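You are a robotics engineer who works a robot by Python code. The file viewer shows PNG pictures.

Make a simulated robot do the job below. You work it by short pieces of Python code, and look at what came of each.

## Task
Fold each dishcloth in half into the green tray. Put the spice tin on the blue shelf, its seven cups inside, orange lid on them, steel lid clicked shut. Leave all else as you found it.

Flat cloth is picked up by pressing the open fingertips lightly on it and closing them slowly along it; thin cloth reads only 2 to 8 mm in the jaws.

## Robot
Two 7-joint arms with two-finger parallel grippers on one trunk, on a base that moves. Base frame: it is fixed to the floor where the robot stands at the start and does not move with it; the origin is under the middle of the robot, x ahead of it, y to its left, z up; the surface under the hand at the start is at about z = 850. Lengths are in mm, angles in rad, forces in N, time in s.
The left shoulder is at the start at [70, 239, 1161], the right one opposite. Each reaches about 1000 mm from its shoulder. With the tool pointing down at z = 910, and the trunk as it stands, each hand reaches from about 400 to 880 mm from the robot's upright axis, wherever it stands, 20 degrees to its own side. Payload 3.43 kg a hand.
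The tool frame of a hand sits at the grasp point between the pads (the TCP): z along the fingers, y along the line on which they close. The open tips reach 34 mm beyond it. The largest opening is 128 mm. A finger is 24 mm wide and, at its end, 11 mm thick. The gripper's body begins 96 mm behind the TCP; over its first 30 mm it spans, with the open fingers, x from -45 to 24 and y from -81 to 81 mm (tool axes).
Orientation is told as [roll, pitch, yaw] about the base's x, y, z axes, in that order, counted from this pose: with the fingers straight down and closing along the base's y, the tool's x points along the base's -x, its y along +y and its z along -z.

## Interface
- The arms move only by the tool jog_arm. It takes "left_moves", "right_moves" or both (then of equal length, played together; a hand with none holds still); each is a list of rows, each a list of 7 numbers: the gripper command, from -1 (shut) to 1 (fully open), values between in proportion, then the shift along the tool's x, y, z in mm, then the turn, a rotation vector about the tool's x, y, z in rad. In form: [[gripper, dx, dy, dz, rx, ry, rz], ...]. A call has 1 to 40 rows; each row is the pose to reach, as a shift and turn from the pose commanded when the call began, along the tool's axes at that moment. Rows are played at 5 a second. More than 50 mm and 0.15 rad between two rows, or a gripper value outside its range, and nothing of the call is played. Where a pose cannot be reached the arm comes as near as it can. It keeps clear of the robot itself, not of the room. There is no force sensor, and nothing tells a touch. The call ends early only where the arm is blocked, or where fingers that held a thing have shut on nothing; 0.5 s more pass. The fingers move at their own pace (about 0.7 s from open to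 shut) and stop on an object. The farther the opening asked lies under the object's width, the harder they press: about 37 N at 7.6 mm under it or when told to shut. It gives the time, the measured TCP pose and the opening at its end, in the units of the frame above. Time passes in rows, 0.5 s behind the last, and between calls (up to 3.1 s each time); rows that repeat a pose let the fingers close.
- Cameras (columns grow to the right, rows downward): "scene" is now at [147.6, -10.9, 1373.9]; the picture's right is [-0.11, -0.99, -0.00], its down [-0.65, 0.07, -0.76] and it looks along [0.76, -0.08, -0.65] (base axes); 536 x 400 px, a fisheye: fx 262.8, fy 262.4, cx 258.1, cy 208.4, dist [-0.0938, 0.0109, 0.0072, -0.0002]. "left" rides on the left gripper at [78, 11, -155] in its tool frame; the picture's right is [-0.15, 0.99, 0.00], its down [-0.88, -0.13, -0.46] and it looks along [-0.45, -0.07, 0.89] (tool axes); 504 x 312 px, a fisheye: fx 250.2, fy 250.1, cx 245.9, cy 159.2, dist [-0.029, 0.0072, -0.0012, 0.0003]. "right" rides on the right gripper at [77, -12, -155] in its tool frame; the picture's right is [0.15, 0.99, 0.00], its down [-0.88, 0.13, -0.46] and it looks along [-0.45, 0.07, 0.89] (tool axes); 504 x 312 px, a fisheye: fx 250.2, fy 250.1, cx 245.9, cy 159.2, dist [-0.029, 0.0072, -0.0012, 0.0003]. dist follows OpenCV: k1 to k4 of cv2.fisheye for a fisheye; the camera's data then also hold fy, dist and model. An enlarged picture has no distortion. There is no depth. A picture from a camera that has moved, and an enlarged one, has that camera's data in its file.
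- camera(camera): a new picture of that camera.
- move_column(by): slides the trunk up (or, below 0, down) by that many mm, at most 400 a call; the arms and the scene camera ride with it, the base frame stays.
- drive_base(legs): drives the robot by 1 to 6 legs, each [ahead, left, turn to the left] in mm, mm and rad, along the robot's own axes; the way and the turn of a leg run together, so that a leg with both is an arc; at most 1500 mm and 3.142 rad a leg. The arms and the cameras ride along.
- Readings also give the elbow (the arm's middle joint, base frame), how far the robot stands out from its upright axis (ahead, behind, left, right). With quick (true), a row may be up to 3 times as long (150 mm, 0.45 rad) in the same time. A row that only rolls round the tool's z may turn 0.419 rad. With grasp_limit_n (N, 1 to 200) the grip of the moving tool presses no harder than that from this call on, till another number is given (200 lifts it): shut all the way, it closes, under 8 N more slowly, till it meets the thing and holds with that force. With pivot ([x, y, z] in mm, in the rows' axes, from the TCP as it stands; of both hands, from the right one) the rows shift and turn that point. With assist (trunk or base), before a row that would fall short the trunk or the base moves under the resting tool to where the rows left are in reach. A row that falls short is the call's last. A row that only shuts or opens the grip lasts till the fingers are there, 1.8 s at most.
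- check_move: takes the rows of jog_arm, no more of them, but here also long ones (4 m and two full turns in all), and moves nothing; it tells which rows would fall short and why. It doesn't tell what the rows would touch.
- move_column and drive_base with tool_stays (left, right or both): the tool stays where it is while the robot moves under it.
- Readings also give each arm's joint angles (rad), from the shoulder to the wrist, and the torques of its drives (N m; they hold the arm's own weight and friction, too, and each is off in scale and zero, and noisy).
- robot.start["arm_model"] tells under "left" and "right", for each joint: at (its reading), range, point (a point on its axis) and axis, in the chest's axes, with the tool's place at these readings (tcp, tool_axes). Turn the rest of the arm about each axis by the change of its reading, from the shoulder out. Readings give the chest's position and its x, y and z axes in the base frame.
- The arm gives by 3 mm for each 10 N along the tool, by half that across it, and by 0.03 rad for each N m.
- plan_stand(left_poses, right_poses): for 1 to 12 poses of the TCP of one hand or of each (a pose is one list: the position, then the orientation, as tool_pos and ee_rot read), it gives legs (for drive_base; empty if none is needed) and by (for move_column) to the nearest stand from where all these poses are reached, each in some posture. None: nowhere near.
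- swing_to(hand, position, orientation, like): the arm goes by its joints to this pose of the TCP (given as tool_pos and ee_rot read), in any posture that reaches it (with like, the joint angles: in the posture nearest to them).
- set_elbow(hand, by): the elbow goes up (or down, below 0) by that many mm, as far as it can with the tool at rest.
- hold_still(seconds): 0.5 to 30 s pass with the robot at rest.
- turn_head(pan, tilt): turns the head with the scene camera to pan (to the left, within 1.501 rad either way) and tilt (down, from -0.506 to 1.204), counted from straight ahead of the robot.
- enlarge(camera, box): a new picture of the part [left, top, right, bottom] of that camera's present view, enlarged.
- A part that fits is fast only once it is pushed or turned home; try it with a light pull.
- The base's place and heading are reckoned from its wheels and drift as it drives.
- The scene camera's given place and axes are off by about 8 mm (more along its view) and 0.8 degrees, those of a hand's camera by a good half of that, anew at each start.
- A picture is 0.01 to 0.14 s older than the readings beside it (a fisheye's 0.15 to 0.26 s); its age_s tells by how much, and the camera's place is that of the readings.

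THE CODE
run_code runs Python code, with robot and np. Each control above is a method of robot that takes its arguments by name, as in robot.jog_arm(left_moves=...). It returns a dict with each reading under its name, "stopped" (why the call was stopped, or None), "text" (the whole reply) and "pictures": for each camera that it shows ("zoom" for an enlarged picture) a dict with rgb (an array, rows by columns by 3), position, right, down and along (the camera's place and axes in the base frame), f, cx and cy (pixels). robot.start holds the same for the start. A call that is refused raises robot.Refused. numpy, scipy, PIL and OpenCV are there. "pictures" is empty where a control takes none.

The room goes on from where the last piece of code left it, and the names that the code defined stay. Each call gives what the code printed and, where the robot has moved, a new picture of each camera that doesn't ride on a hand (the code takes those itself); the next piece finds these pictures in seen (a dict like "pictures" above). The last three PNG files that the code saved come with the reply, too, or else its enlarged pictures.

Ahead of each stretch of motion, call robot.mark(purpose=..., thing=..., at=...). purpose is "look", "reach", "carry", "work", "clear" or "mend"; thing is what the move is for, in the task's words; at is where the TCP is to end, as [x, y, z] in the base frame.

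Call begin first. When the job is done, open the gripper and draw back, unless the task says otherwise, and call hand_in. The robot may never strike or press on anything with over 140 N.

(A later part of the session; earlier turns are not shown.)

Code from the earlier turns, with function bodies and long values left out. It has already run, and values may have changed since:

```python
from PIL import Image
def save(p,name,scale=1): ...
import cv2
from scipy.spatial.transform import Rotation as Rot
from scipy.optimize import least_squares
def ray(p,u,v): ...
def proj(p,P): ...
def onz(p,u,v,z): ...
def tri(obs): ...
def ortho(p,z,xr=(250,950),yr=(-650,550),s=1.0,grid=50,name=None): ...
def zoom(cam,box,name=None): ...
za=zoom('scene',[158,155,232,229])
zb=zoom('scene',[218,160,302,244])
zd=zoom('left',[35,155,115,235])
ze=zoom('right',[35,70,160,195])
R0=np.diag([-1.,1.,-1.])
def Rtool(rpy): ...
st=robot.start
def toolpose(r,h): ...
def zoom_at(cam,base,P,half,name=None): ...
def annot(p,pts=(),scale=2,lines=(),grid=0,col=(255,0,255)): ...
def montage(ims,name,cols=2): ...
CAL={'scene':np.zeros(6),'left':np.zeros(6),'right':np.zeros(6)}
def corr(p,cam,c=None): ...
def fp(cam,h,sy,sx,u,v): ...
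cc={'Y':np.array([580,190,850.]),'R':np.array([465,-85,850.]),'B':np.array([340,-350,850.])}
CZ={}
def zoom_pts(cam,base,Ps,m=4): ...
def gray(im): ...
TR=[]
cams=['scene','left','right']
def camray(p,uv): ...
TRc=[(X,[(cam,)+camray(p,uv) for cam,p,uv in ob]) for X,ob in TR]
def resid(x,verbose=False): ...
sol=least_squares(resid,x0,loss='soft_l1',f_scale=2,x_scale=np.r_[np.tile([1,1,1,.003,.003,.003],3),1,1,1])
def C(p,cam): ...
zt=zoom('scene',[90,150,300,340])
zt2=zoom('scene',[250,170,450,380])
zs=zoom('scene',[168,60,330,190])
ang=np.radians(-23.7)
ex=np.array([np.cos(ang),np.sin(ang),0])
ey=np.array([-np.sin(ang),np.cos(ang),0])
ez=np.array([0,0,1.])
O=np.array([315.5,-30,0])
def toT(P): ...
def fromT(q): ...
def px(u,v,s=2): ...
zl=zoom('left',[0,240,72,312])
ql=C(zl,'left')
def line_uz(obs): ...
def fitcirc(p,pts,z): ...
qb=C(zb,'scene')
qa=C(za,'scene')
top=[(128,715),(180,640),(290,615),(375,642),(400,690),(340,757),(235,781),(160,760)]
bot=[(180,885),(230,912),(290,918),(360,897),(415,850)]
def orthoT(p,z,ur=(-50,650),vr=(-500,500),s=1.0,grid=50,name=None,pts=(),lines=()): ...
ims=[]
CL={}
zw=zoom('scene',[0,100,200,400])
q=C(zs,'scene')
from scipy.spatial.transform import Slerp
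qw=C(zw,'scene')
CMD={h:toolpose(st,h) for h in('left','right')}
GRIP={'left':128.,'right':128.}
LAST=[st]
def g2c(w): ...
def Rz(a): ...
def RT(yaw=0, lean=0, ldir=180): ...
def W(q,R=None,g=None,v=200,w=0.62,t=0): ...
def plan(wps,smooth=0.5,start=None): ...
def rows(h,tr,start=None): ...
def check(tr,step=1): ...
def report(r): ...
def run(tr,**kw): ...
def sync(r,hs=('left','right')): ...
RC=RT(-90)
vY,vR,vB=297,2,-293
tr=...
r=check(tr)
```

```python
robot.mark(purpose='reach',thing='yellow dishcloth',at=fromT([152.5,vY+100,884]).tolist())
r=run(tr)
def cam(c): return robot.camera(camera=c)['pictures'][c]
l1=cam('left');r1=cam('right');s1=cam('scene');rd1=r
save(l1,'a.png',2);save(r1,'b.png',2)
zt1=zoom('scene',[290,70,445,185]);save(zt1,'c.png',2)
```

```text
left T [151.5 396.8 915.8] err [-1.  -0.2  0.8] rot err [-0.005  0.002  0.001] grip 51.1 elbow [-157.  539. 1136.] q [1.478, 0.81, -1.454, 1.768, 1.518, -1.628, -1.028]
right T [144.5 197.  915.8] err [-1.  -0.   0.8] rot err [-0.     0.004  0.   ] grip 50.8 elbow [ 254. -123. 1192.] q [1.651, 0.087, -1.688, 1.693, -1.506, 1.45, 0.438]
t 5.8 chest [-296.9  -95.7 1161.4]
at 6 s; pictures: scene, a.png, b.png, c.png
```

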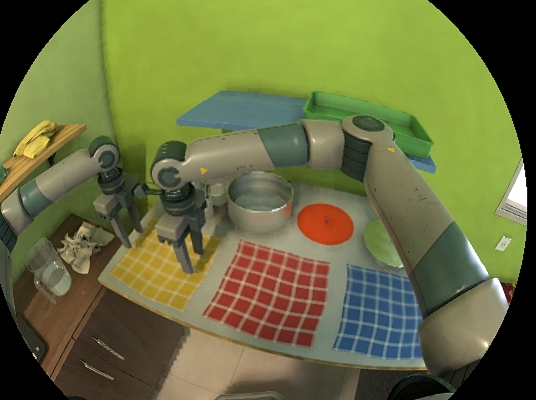

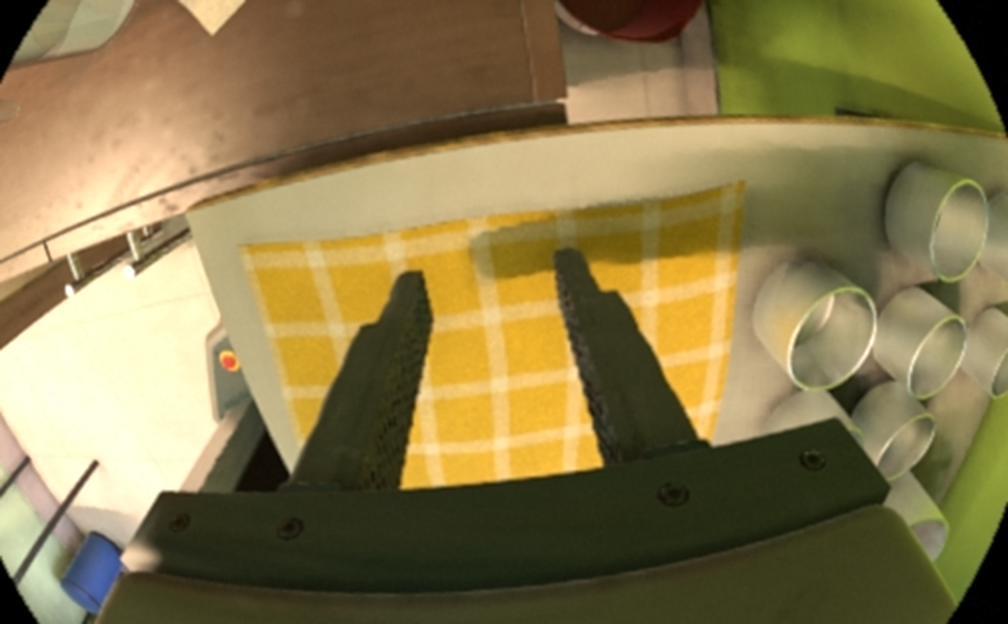

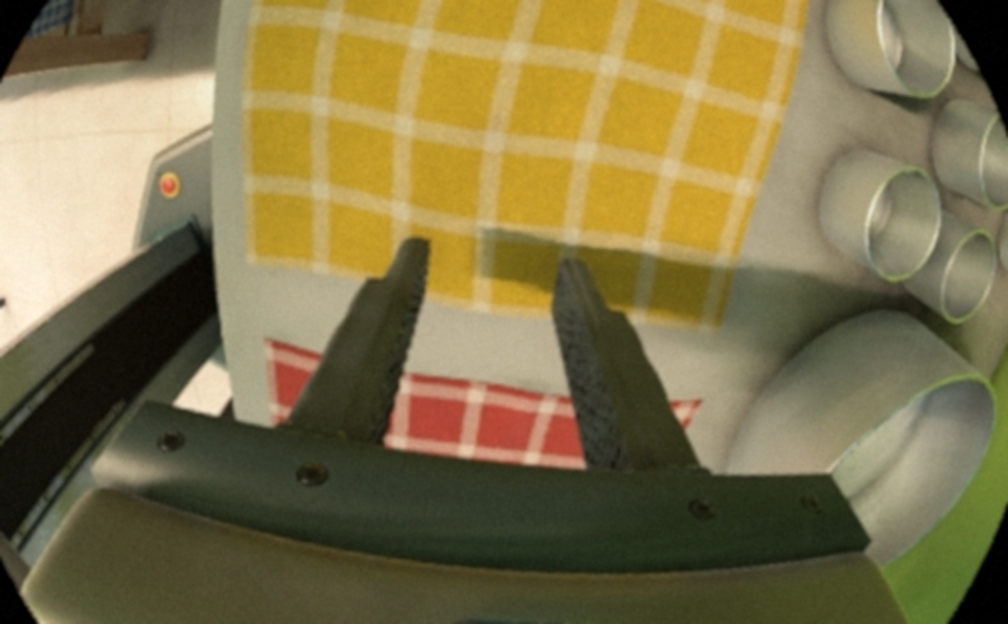

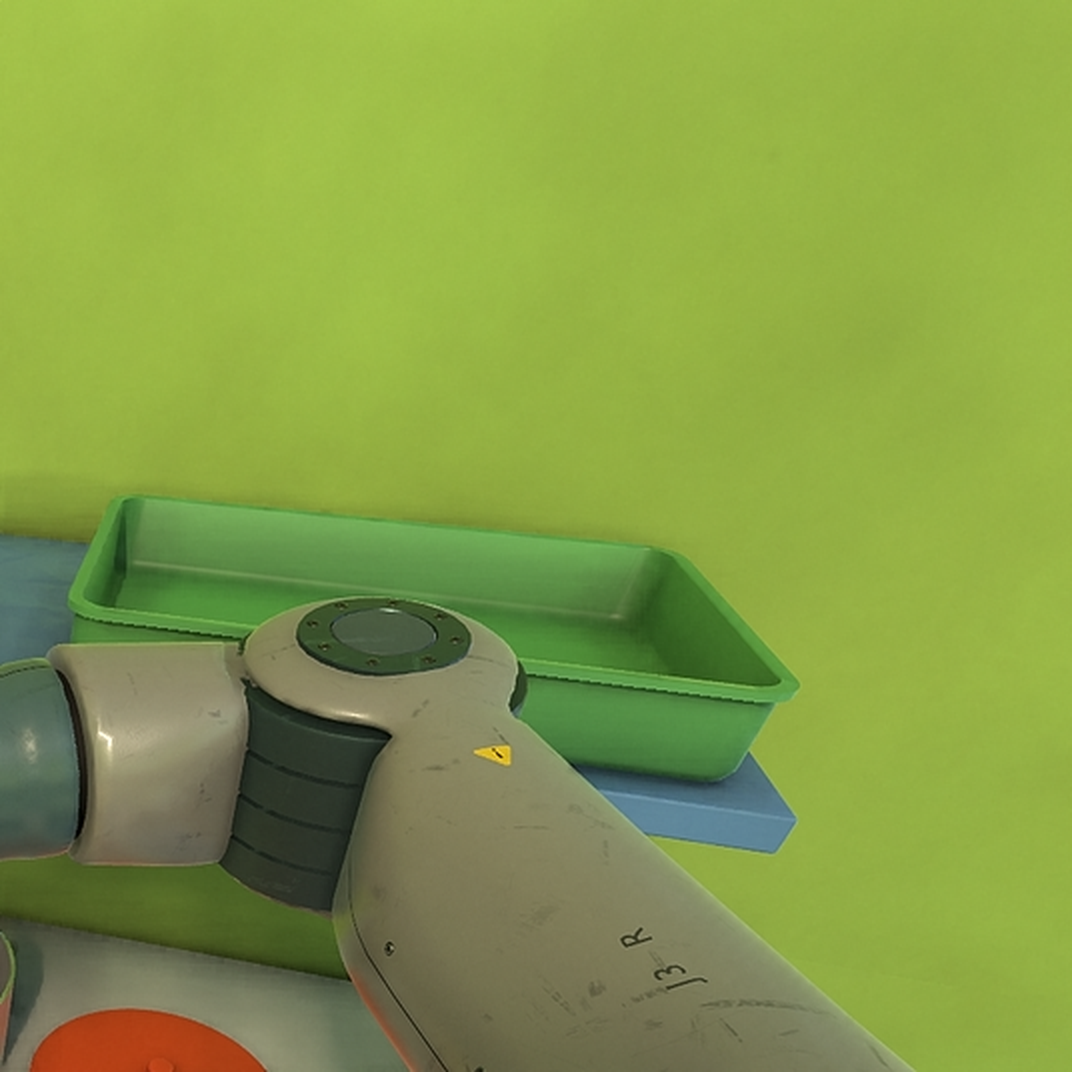

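```python
def match_tracks(ref,views,centers,z=851,h=22,m=6,S=2,thr=0.85):
    out=[]
    for c in centers:
        def patch(p,cam,hh): return gray(orthoT(C(p,cam),z,(c[0]-hh-20,c[0]+hh+20),(c[1]-hh-20,c[1]+hh+20),s=S,grid=0))[20*S:-20*S,20*S:-20*S]
        t=patch(ref[1],ref[0],h);X=fromT([c[0],c[1],z]);ob=[(ref[0],ref[1],proj(C(ref[1],ref[0]),X))]
        for cm,p in views:
            res=cv2.matchTemplate(patch(p,cm,h+m),t,cv2.TM_CCOEFF_NORMED)
            i,j=np.unravel_index(res.argmax(),res.shape)
            if not res.max()>thr or i in(0,2*m*S) or j in(0,2*m*S):continue
            di=0.5*(res[i-1,j]-res[i+1,j])/(res[i-1,j]-2*res[i,j]+res[i+1,j]);dj=0.5*(res[i,j-1]-res[i,j+1])/(res[i,j-1]-2*res[i,j]+res[i,j+1])
            d=np.array([-(i+di)/S+m,-(j+dj)/S+m])
            ob.append((cm,p,proj(C(p,cm),fromT([c[0]+d[0],c[1]+d[1],z]))))
            if VERB: print(c,cm,d.round(1),round(float(res.max()),2))
        if len(ob)>1: out.append((X,ob))
    return out
VERB=True
lz=zoom('left',[115,80,385,250]);rz=zoom('right',[115,0,410,240])
cs=[(a,vY+b) for a in(60,105,150,195,240) for b in(-85,-40,0,40,85)]
new=match_tracks(('scene',CZ['scene','Y']),[('left',lz),('right',rz)],cs)
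q=C(zt1,'scene')
for z in(1158,1161,1205,1208,1211): print(z,[toT(onz(q,*px(*a),z)).round(0)[:2].tolist() for a in[(797,819),(720,782),(620,617),(135,563),(797,686),(700,682),(745,630),(600,541),(680,553),(72,595),(118,496)]])
```

```text
(60, 212) right [-1.1  1.3] 0.99
(60, 257) right [-1.   1.4] 1.0
(60, 297) right [-1.   1.3] 1.0
(60, 382) left [-0.6  0.6] 0.95
(105, 212) right [-1.4  1.3] 0.98
(105, 257) right [-1.1  1.2] 0.99
(105, 297) left [-0.5  0.5] 0.92
(105, 297) right [-1.   1.4] 1.0
(105, 337) right [-1.   1.1] 0.87
(150, 212) right [-1.  2.] 0.96
(150, 257) right [-1.1  1.3] 0.99
(150, 297) left [-0.6  0.3] 0.99
(150, 297) right [-1.2  1.2] 0.99
(150, 337) left [-0.4  0.6] 0.99
(150, 337) right [-0.9  1.2] 0.93
(150, 382) left [-0.8  0.1] 0.95
(195, 212) right [-1.   1.9] 0.95
(195, 257) right [-1.   1.4] 0.99
(195, 297) right [-1.1  1.3] 0.99
(195, 337) right [-1.   1.2] 0.98
(240, 212) right [-1.   1.7] 0.96
(240, 257) right [-0.9  1.3] 0.99
(240, 297) right [-0.9  1.2] 0.99
(240, 337) right [-0.9  1.3] 0.99
(240, 382) left [-0.5  0.2] 0.94
1158 [[333.0, -314.0], [360.0, -291.0], [577.0, -293.0], [573.0, -7.0], [496.0, -362.0], [484.0, -313.0], [580.0, -360.0], [740.0, -313.0], [730.0, -361.0], [499.0, 23.0], [729.0, 24.0]]
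1161 [[327.0, -310.0], [353.0, -288.0], [567.0, -290.0], [563.0, -7.0], [487.0, -358.0], [475.0, -310.0], [569.0, -356.0], [728.0, -309.0], [718.0, -357.0], [490.0, 22.0], [717.0, 23.0]]
1205 [[228.0, -258.0], [249.0, -240.0], [420.0, -242.0], [417.0, -16.0], [356.0, -296.0], [346.0, -257.0], [422.0, -294.0], [548.0, -257.0], [541.0, -295.0], [358.0, 8.0], [539.0, 8.0]]
1208 [[221.0, -254.0], [242.0, -237.0], [410.0, -238.0], [407.0, -16.0], [347.0, -292.0], [338.0, -254.0], [412.0, -290.0], [536.0, -253.0], [528.0, -291.0], [349.0, 7.0], [527.0, 7.0]]
1211 [[214.0, -251.0], [234.0, -233.0], [400.0, -235.0], [397.0, -17.0], [338.0, -287.0], [329.0, -250.0], [401.0, -286.0], [524.0, -250.0], [516.0, -286.0], [340.0, 6.0], [515.0, 6.0]]
at 6 s; pictures: 045_zoom.png, 046_zoom.png
```

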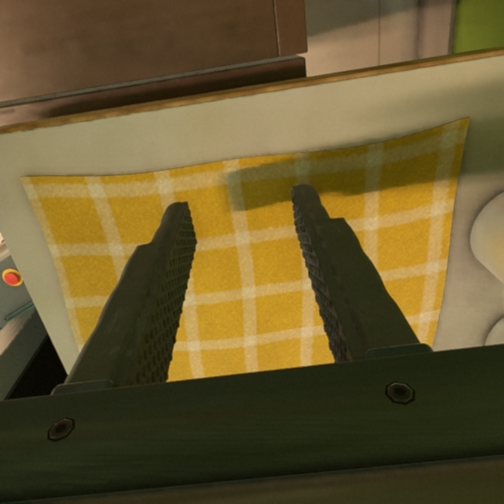

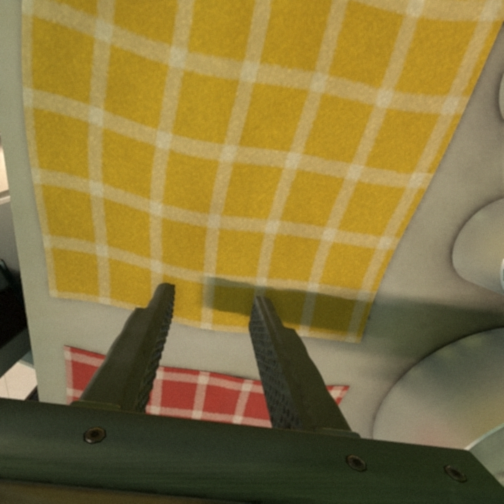

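```python
TR+=new
def resolve():
    global TRc,sol
    TRc=[(X,[(cm,)+camray(p,uv) for cm,p,uv in ob]) for X,ob in TR]
    sol=least_squares(resid,sol.x,loss='soft_l1',f_scale=2,x_scale=np.r_[np.tile([1,1,1,.003,.003,.003],3),1,1,1])
    resid(sol.x,True);print(sol.x[:18].reshape(3,6),sol.x[18:])
    for i,c in enumerate(cams): CAL[c]=sol.x[6*i:6*i+6].copy()
resolve()
tr=plan({'left':[W([152.5,vY+100,890],v=80),W([152.5,vY+100,882.3],v=25)],
         'right':[W([145.5,vY-100,890],v=80),W([145.5,vY-100,882.3],v=25)]},smooth=0.3)
r=run(tr)
print(r['left_joint torques'],rd1['left_joint torques']);print(r['right_joint torques'],rd1['right_joint torques'])
a=zoom('left',[170,90,330,220]);b=zoom('right',[170,90,330,220]);montage([annot(a,scale=1),annot(b,scale=1)],'a.png')
```

```text
track rms 0.12925407908831738 kp [-0.1 -1.5 -0.   0.7 -0.6 -0.5 -1.   2.4 -1.2 -3.1 -2.4 -0.6 -0.6 -2.3 -1.1  2.  -0.8 -0.  -0.2 -0.2  0.1 -1.7 -0.2  0.5 -0.5 -0.8 -0.5  0.4]
[[ 1.774 -1.592 -7.152  0.012 -0.013  0.011]
 [-1.726 -2.251  2.58  -0.009 -0.005 -0.001]
 [-1.286  0.631  4.538 -0.    -0.003  0.003]] [850.425  -0.097   0.712]
left T [151.5 396.3 885.7] err [-1.  -0.7  3.4] rot err [-0.003 -0.001  0.001] grip 48.2 elbow [-158.  538. 1121.] q [1.431, 0.806, -1.468, 1.765, 1.473, -1.588, -1.031]
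right T [144.2 197.2 885.3] err [-1.3  0.2  3. ] rot err [-0.002  0.001  0.   ] grip 49.7 elbow [ 253. -120. 1173.] q [1.609, 0.082, -1.721, 1.684, -1.553, 1.422, 0.442]
t 7.5 chest [-297.6  -96.2 1161.5]
[22.33, 1.03, 8.98, -0.56, 1.14, 0.36, -0.58] [26.31, -0.03, 10.81, -0.77, 1.01, 0.03, -0.47]
[22.35, 0.12, 6.98, -1.03, 0.26, -0.16, -0.12] [24.8, 0.67, 8.49, -1.65, 0.04, -0.11, -0.08]
at 8 s; pictures: scene, a.png
```

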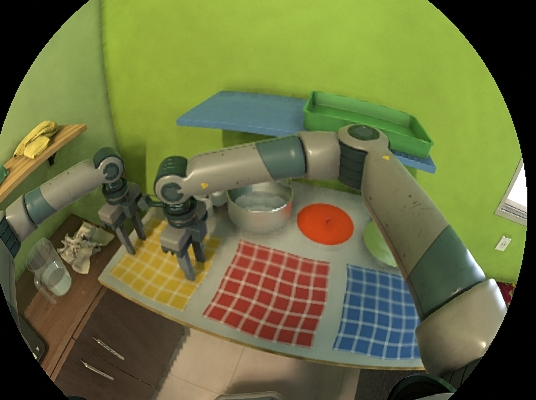

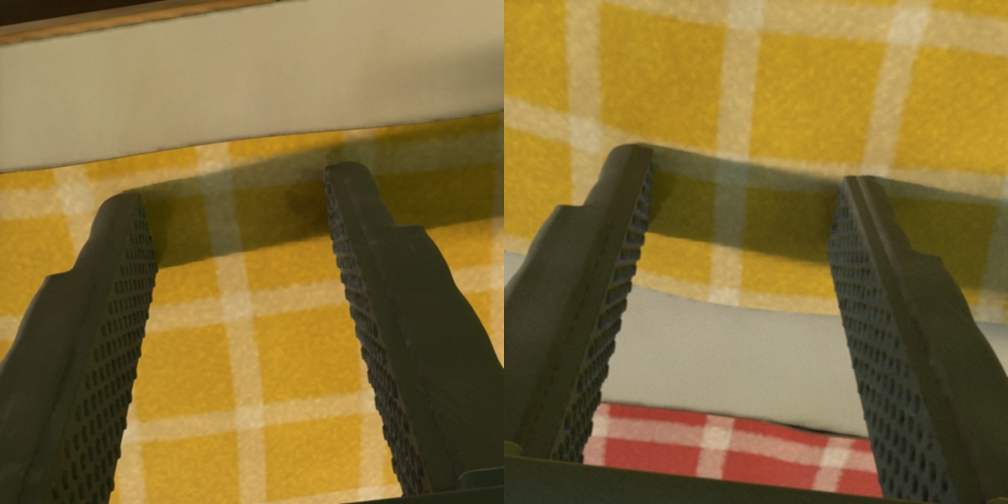

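```python
def grip_seq(seqs,**kw):
    return run({h:[(CMD[h][0],CMD[h][1],float(g)) for g in s] for h,s in seqs.items()},**kw)
robot.mark(purpose='work',thing='yellow dishcloth',at=CMD['left'][0].tolist())
sq=[43,37,31,25,19,13,6,0,0]
r=grip_seq({'left':sq,'right':sq})
a=zoom('left',[110,50,390,250]);b=zoom('right',[110,20,390,250]);montage([annot(a,scale=1.3),annot(b,scale=1.3)],'a.png')
save(zoom('scene',[90,190,240,330]),'b.png',2)
```

```text
left T [151.3 396.4 886. ] err [-1.2 -0.6  3.7] rot err [-0.004 -0.004  0.003] grip 6.8 elbow [-159.  538. 1120.] q [1.429, 0.81, -1.464, 1.768, 1.471, -1.587, -1.03]
right T [144.8 197.3 885.4] err [-0.7  0.3  3.1] rot err [0. 0. 0.] grip 2.2 elbow [ 253. -120. 1173.] q [1.609, 0.082, -1.719, 1.684, -1.553, 1.421, 0.442]
t 15.1 chest [-297.4  -96.3 1161.4]
at 15 s; pictures: scene, a.png, b.png
```

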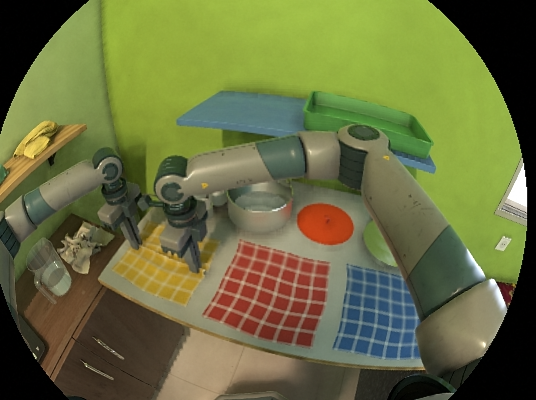

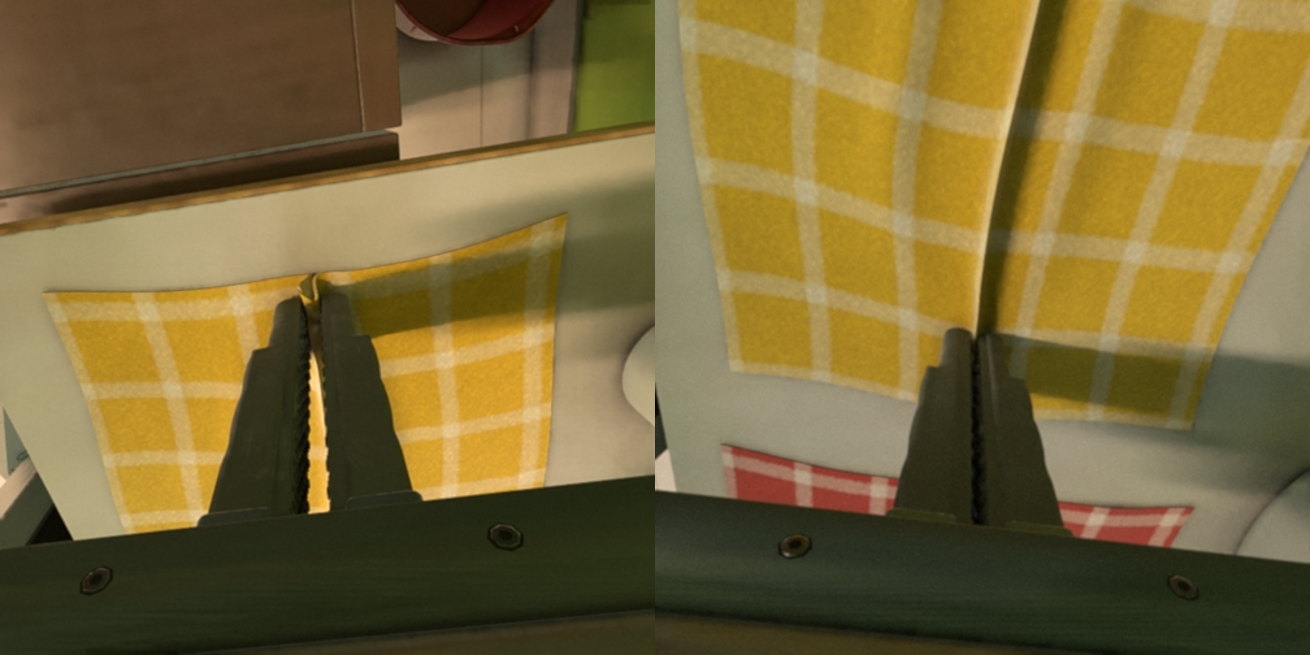

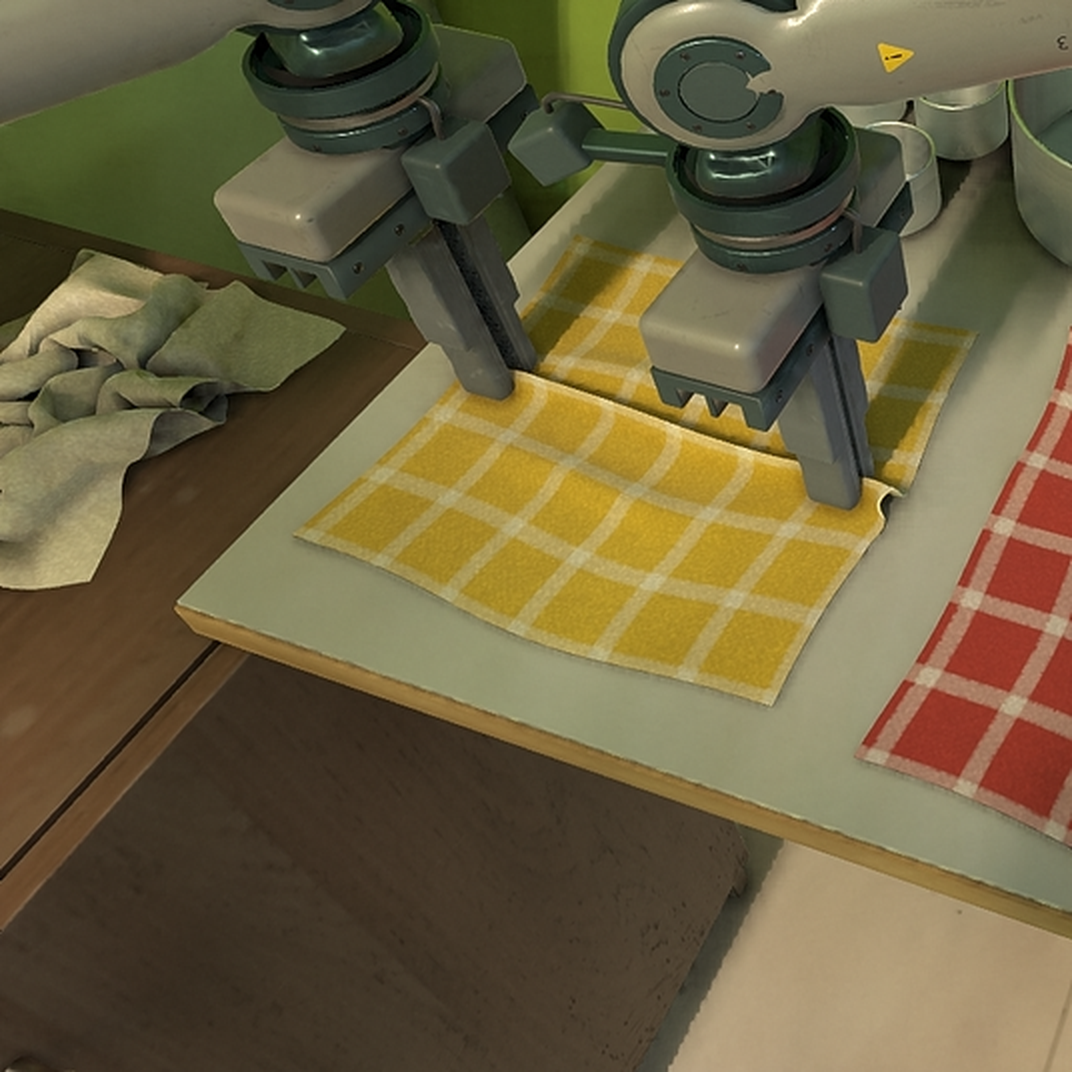

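```python
def WB(p,R=None,g=None,v=200,w=0.62,t=0): return dict(p=np.array(p,float),R=R,g=g,v=v,w=w,t=t)
RB=Rz(-np.pi/2)@R0
tr=plan({'left':[W([152.5,vY+100,985],v=110),WB([500,100,1090],RB,v=180)],
         'right':[W([145.5,vY-100,985],v=110),WB([500,-100,1090],RB,v=180)]},smooth=0.7)
check(tr)
robot.mark(purpose='carry',thing='yellow dishcloth',at=[500,100,1090])
r=run(tr)
a=zoom('left',[110,50,390,250]);b=zoom('right',[110,20,390,250]);montage([annot(a,scale=1.3),annot(b,scale=1.3)],'a.png')
save(zoom('scene',[150,140,320,310]),'b.png',2)
```

```text
every row is in reach
left T [ 115.3  193.1 1090.9] err [-1.4 -0.1  0.9] rot err [ 0.004 -0.002 -0.   ] grip 2.5 elbow [ -69.  470. 1267.] q [1.838, 0.531, -1.426, 1.995, 1.894, -1.728, -0.065]
right T [ 196.3   10.4 1091.1] err [-0.8  0.3  1.1] rot err [ 0.     0.002 -0.   ] grip 2.2 elbow [ 273. -316. 1276.] q [1.866, 0.532, -1.461, 1.99, -1.234, 1.698, -0.077]
t 19.4 chest [-296.4  -97.2 1160.2]
at 20 s; pictures: scene, a.png, b.png
```

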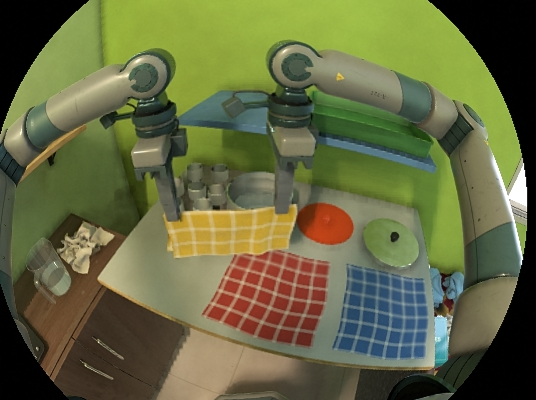

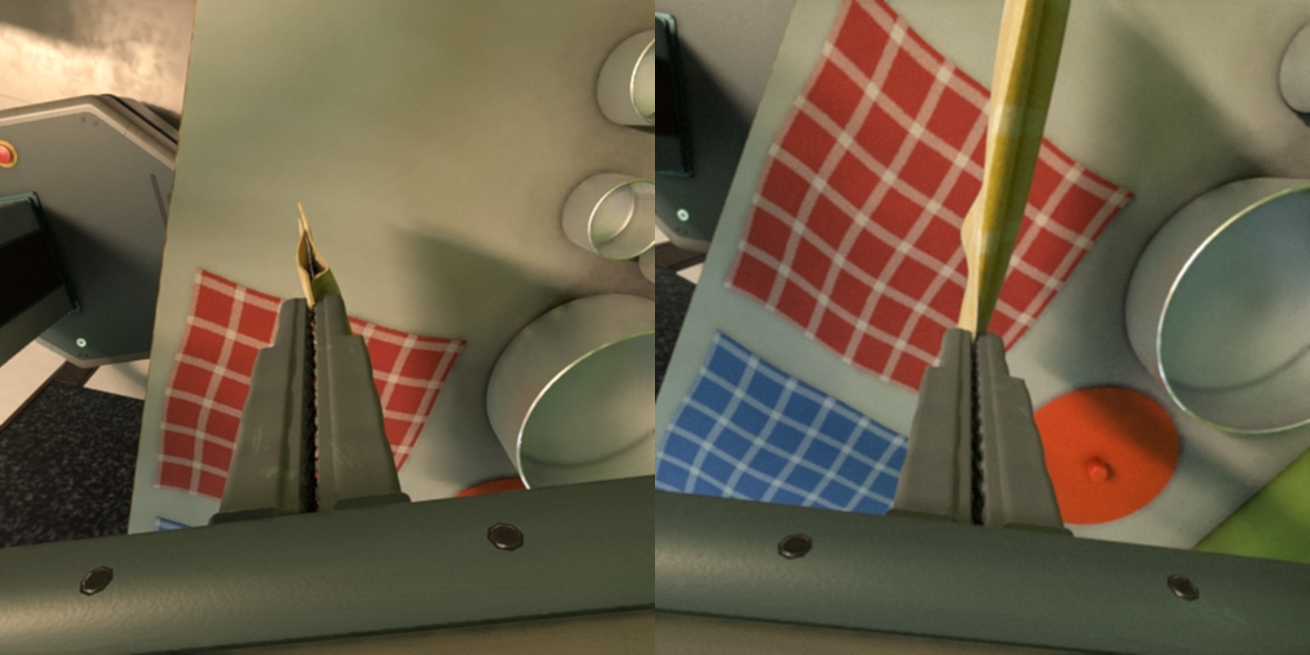

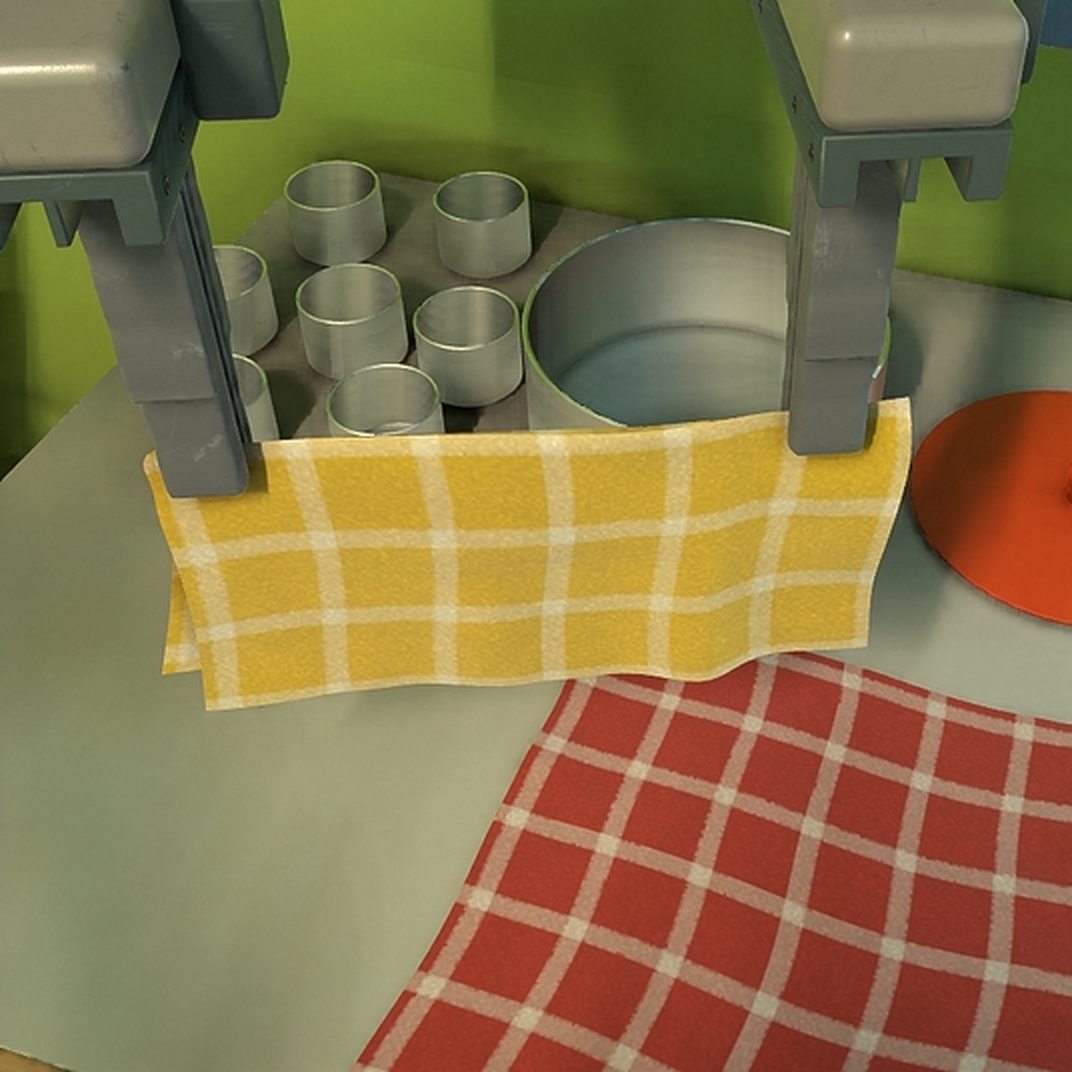

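```python
zy=zoom('scene',[150,140,320,310]);q=C(zy,'scene')
def onx(p,u,v,x): d=ray(p,u,v);return p['position']+d*(x-p['position'][0])/d[0]
for a in[(207,710),(163,674),(145,457),(866,645),(908,398),(530,683),(550,436)]: print(a,onx(q,*px(*a),499).round(1))
zcu=zoom('scene',[170,150,240,220]);save(zcu,'a.png',2)
zl_=zoom('left',[200,100,300,190]);zr_=zoom('right',[200,0,330,190]);montage([annot(zl_,scale=1.3),annot(zr_,scale=1.3)],'b.png')
zor=zoom('scene',[290,190,360,255]);zsl=zoom('scene',[352,205,428,281]);montage([annot(zor,scale=1.3),annot(zsl,scale=1.3)],'c.png')
```

```text
(207, 710) [499.  126.2 935.1]
(163, 674) [499.  137.3 957.8]
(145, 457) [ 499.   119.5 1064.3]
(866, 645) [ 499.  -126.3  943.2]
(908, 398) [ 499.  -128.3 1069.5]
(530, 683) [499.    4.8 936.1]
(550, 436) [ 499.    -9.1 1062.5]
at 20 s; pictures: a.png, b.png, c.png
```

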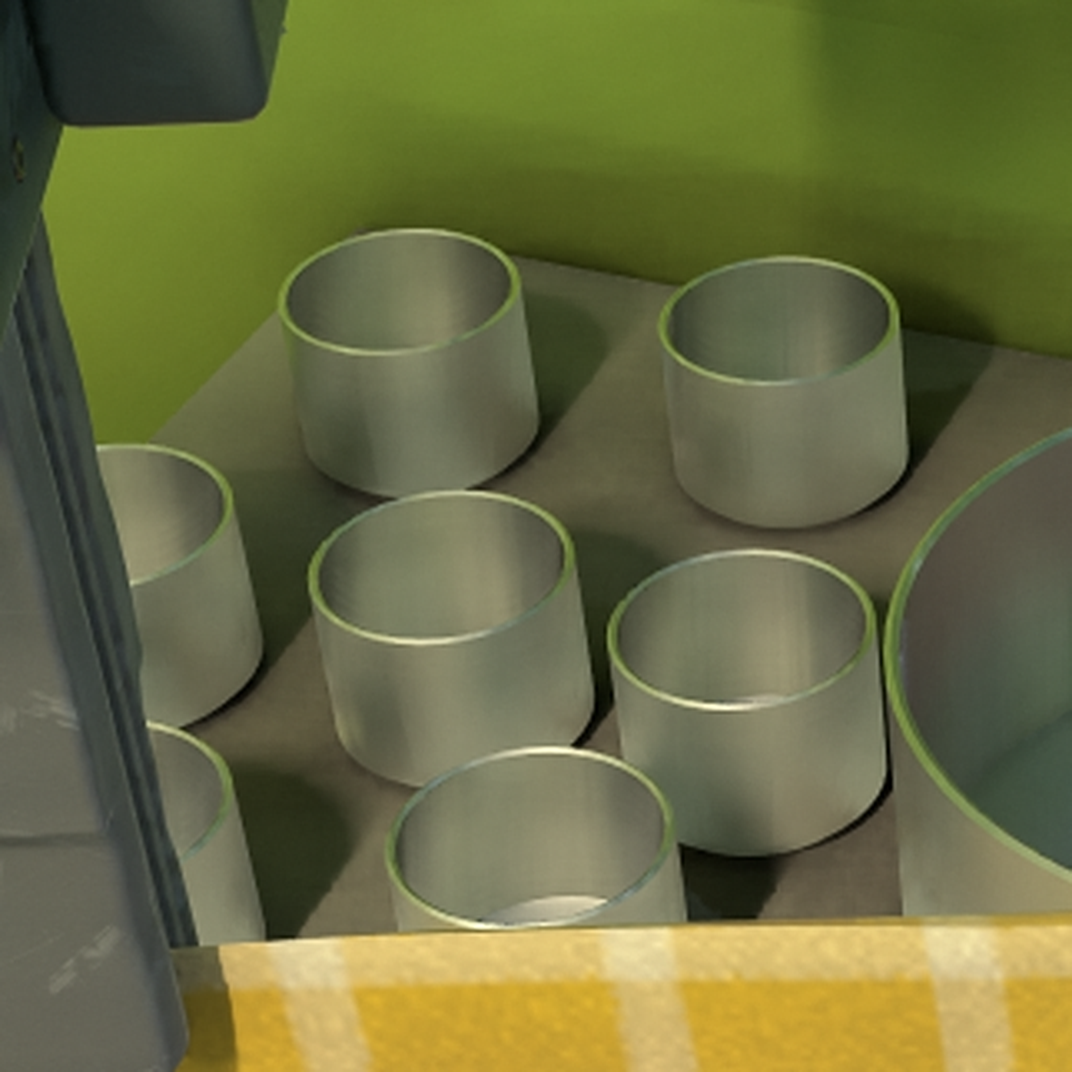

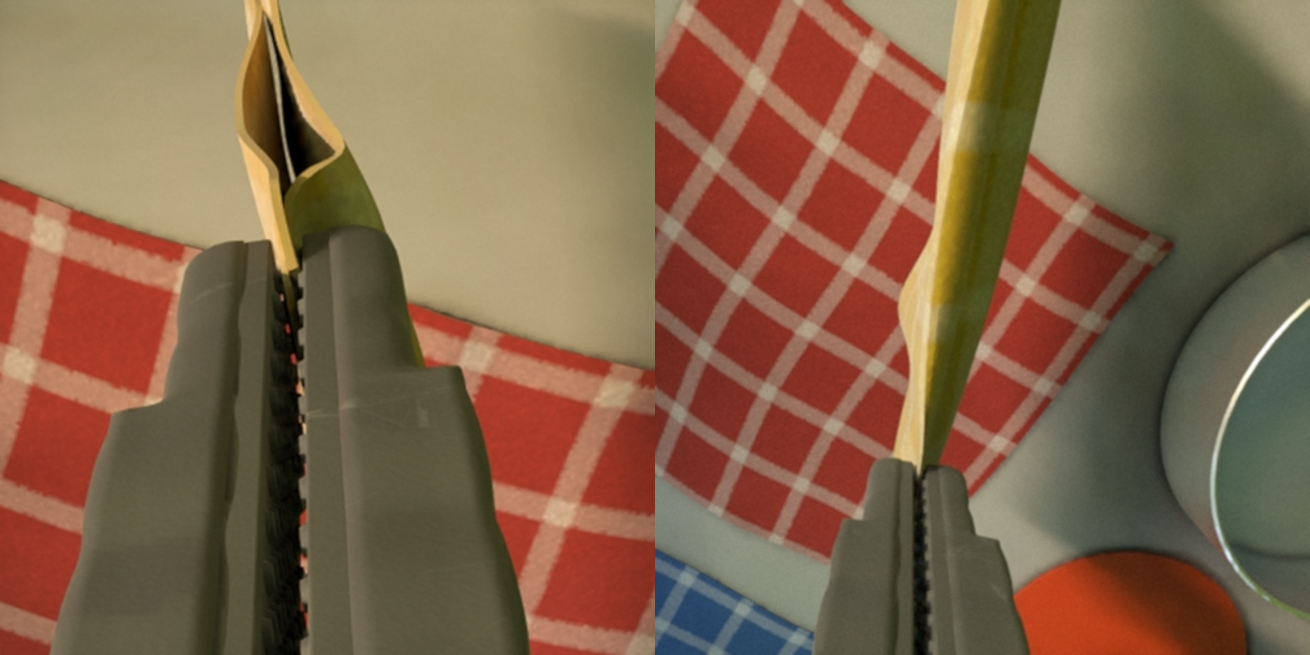

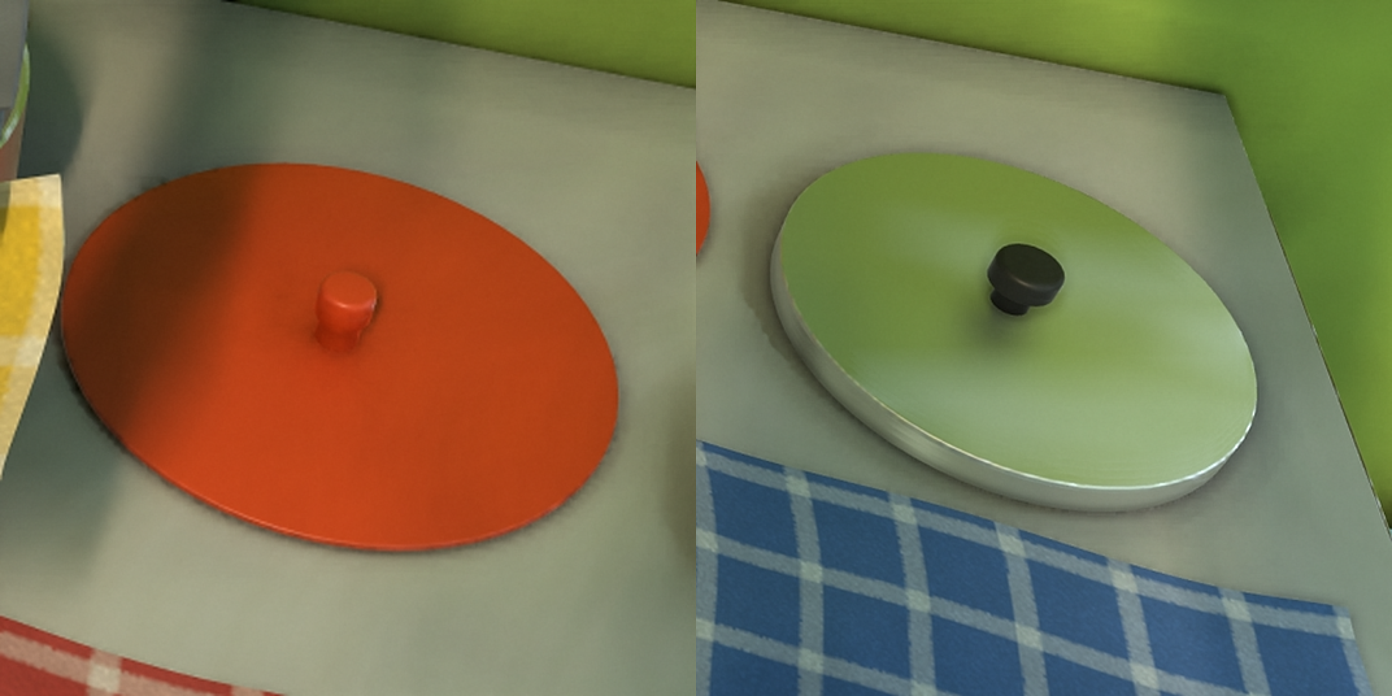

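```python
def leg_to(u,v,head=0):
    x,y,th=LAST[0]['robot x, y, heading'];tgt=fromT([u,v,0]);dth=ang+np.radians(head)-th
    d=Rz(-th-dth/2)@(tgt-np.array([x,y,0]))/np.sinc(dth/2/np.pi)
    return [float(d[0]),float(d[1]),float(dth)]
robot.mark(purpose='carry',thing='yellow dishcloth',at=fromT([199,-47,1330]).tolist())
r=robot.move_column(by=240);sync(r);report(r)
lg=leg_to(-301,-147);print(lg)
r=robot.drive_base(legs=[lg]);sync(r);report(r);print(r['robot x, y, heading'],r['head pan, tilt'],r['stands out'])
s2=cam('scene');save(s2,'a.png',2.5)
```

```text
left T [ 116.1  193.9 1330.3] err [0. 0. 0.] rot err [0. 0. 0.] grip 2.5 elbow [ -70.  470. 1508.] q [1.84, 0.532, -1.431, 1.998, 1.894, -1.723, -0.065]
right T [ 196.6   10.1 1330.3] err [0. 0. 0.] rot err [0. 0. 0.] grip 2.2 elbow [ 272. -317. 1520.] q [1.874, 0.534, -1.477, 1.997, -1.23, 1.682, -0.077]
t 23.2 chest [-295.1  -96.9 1401.3]
[-9.188758075056274, -48.04008027531458, -0.41464303272265607]
left T [ 200.9  -52.5 1330.2] err [0. 0. 0.] rot err [0. 0. 0.] grip 2.5 elbow [ 147.  274. 1508.] q [1.84, 0.532, -1.431, 1.997, 1.894, -1.723, -0.063]
right T [ 197.5 -252.6 1330.7] err [0. 0. 0.] rot err [0. 0. 0.] grip 2.2 elbow [ 128. -584. 1520.] q [1.874, 0.532, -1.477, 1.995, -1.23, 1.684, -0.08]
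t 25.2 chest [-294.4 -144.6 1401.3]
[-19.1, -41.8, -0.426] [-0.11, 0.702] [560.0, 300.0, 500.0, 500.0]
at 25 s; pictures: scene, a.png
```

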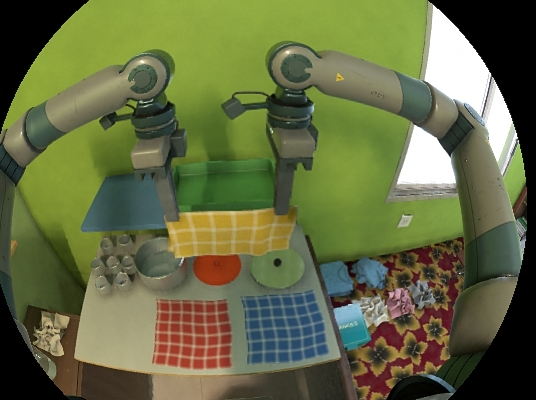

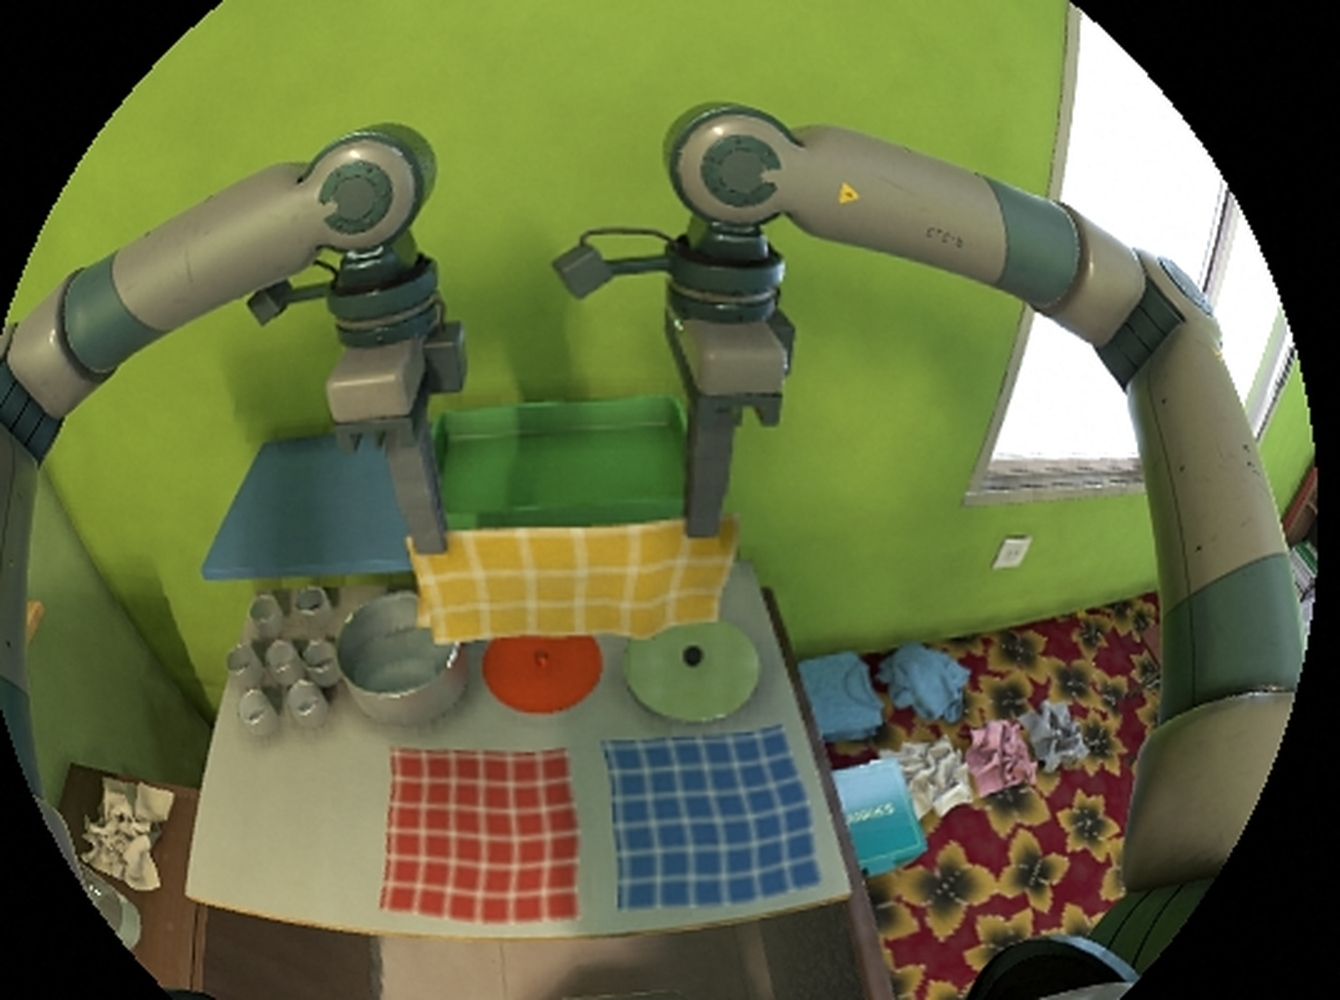

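```python
def TP(p,cm):
    q=dict(C(p,cm));M=np.stack([ex,ey,ez])
    q['position']=toT(q['position'])
    for k in('right','down','along'): q[k]=M@q[k]
    return q
def oT(p,z,ur,vr,s=1.0,grid=0):
    us=ur[1]-np.arange(int(round((ur[1]-ur[0])*s)))/s; vs=vr[1]-np.arange(int(round((vr[1]-vr[0])*s)))/s
    U,V=np.meshgrid(us,vs,indexing='ij')
    uv=proj(p,np.stack([U,V,np.full_like(U,z)],-1)).astype(np.float32)
    im=np.ascontiguousarray(cv2.remap(p['rgb'].astype(np.uint8),uv[...,0],uv[...,1],cv2.INTER_CUBIC))
    if grid:
        ov=im.copy()
        for x in np.arange(np.ceil(ur[0]/grid)*grid,ur[1],grid):
            r=int(round((ur[1]-x)*s)); cv2.line(ov,(0,r),(im.shape[1],r),(0,0,0),1)
            for t in(im,ov): cv2.putText(t,str(int(x)),(2,r-2),0,0.4,(255,255,255),1)
        for y in np.arange(np.ceil(vr[0]/grid)*grid,vr[1],grid):
            c=int(round((vr[1]-y)*s)); cv2.line(ov,(c,0),(c,im.shape[0]),(0,0,0),1)
            for t in(im,ov): cv2.putText(t,str(int(y)),(c+2,12),0,0.4,(255,255,255),1)
        im=cv2.addWeighted(im,0.7,ov,0.3,0)
    return im
OLD={k:TP(v,'scene') for k,v in dict(R=CZ['scene','R'],B=CZ['scene','B'],za=za,zb=zb,zs=zs,zt1=zt1,zcu=zcu,zor=zor,zsl=zsl,zt=zt,zt2=zt2,zw=zw).items()}
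OLD['zd']=TP(zd,'left');OLD['ze']=TP(ze,'right');OLD['zl']=TP(zl,'left')
def shift(pa,pb,c,z=850.5,h=22,m=16,S=2):
    def patch(p,hh): return gray(oT(p,z,(c[0]-hh-20,c[0]+hh+20),(c[1]-hh-20,c[1]+hh+20),s=S))[20*S:-20*S,20*S:-20*S]
    res=cv2.matchTemplate(patch(pb,h+m),patch(pa,h),cv2.TM_CCOEFF_NORMED)
    i,j=np.unravel_index(res.argmax(),res.shape)
    if i in(0,2*m*S) or j in(0,2*m*S):return None
    di=0.5*(res[i-1,j]-res[i+1,j])/(res[i-1,j]-2*res[i,j]+res[i+1,j]);dj=0.5*(res[i,j-1]-res[i,j+1])/(res[i,j-1]-2*res[i,j]+res[i,j+1])
    return np.array([-(i+di)/S+m,-(j+dj)/S+m]),res.max()
def rereg(A,B):
    # A: true table coordinates, B: where they are seen under the present registration
    global O,ang,ex,ey
    A=np.array(A,float)[:,:2];B=np.array(B,float)[:,:2];a=A-A.mean(0);b=B-B.mean(0)
    th=np.arctan2((a[:,0]*b[:,1]-a[:,1]*b[:,0]).sum(),(a*b).sum());R2=Rz(th)[:2,:2];t=B.mean(0)-R2@A.mean(0)
    print('rereg',np.degrees(th),t,'res',np.abs(B-A@R2.T-t).max(),'scale',np.sqrt((b**2).sum()/(a**2).sum()))
    O=fromT([t[0],t[1],0]);ang=ang+th
    ex=np.array([np.cos(ang),np.sin(ang),0]);ey=np.array([-np.sin(ang),np.cos(ang),0])
def zoomT(cm,base,Ps,m=4): return zoom_pts(cm,base,fromT(np.array(Ps,float)),m)
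nR=zoom('scene',[145,290,240,375]);nB=zoom('scene',[235,283,335,375])
A=[];B=[]
for k,p,v0 in(('R',nR,vR),('B',nB,vB)):
    for a in(70,150,230):
        for b in(-80,0,80):
            s_=shift(OLD[k],TP(p,'scene'),(a,v0+b))
            if s_ and s_[1]>0.85: A.append((a,v0+b));B.append(np.array((a,v0+b))+s_[0])
print(len(A));rereg(A,B)
zt3=zoom('scene',[165,140,290,225]);save(zt3,'a.png',2)
zs3=zoom('scene',[70,160,180,245]);save(zs3,'b.png',2)
```

```text
18
rereg -0.6383073475339167 [ 0.585 -0.733] res 0.5166862428951902 scale 1.0019843313596621
at 26 s; pictures: a.png, b.png
```

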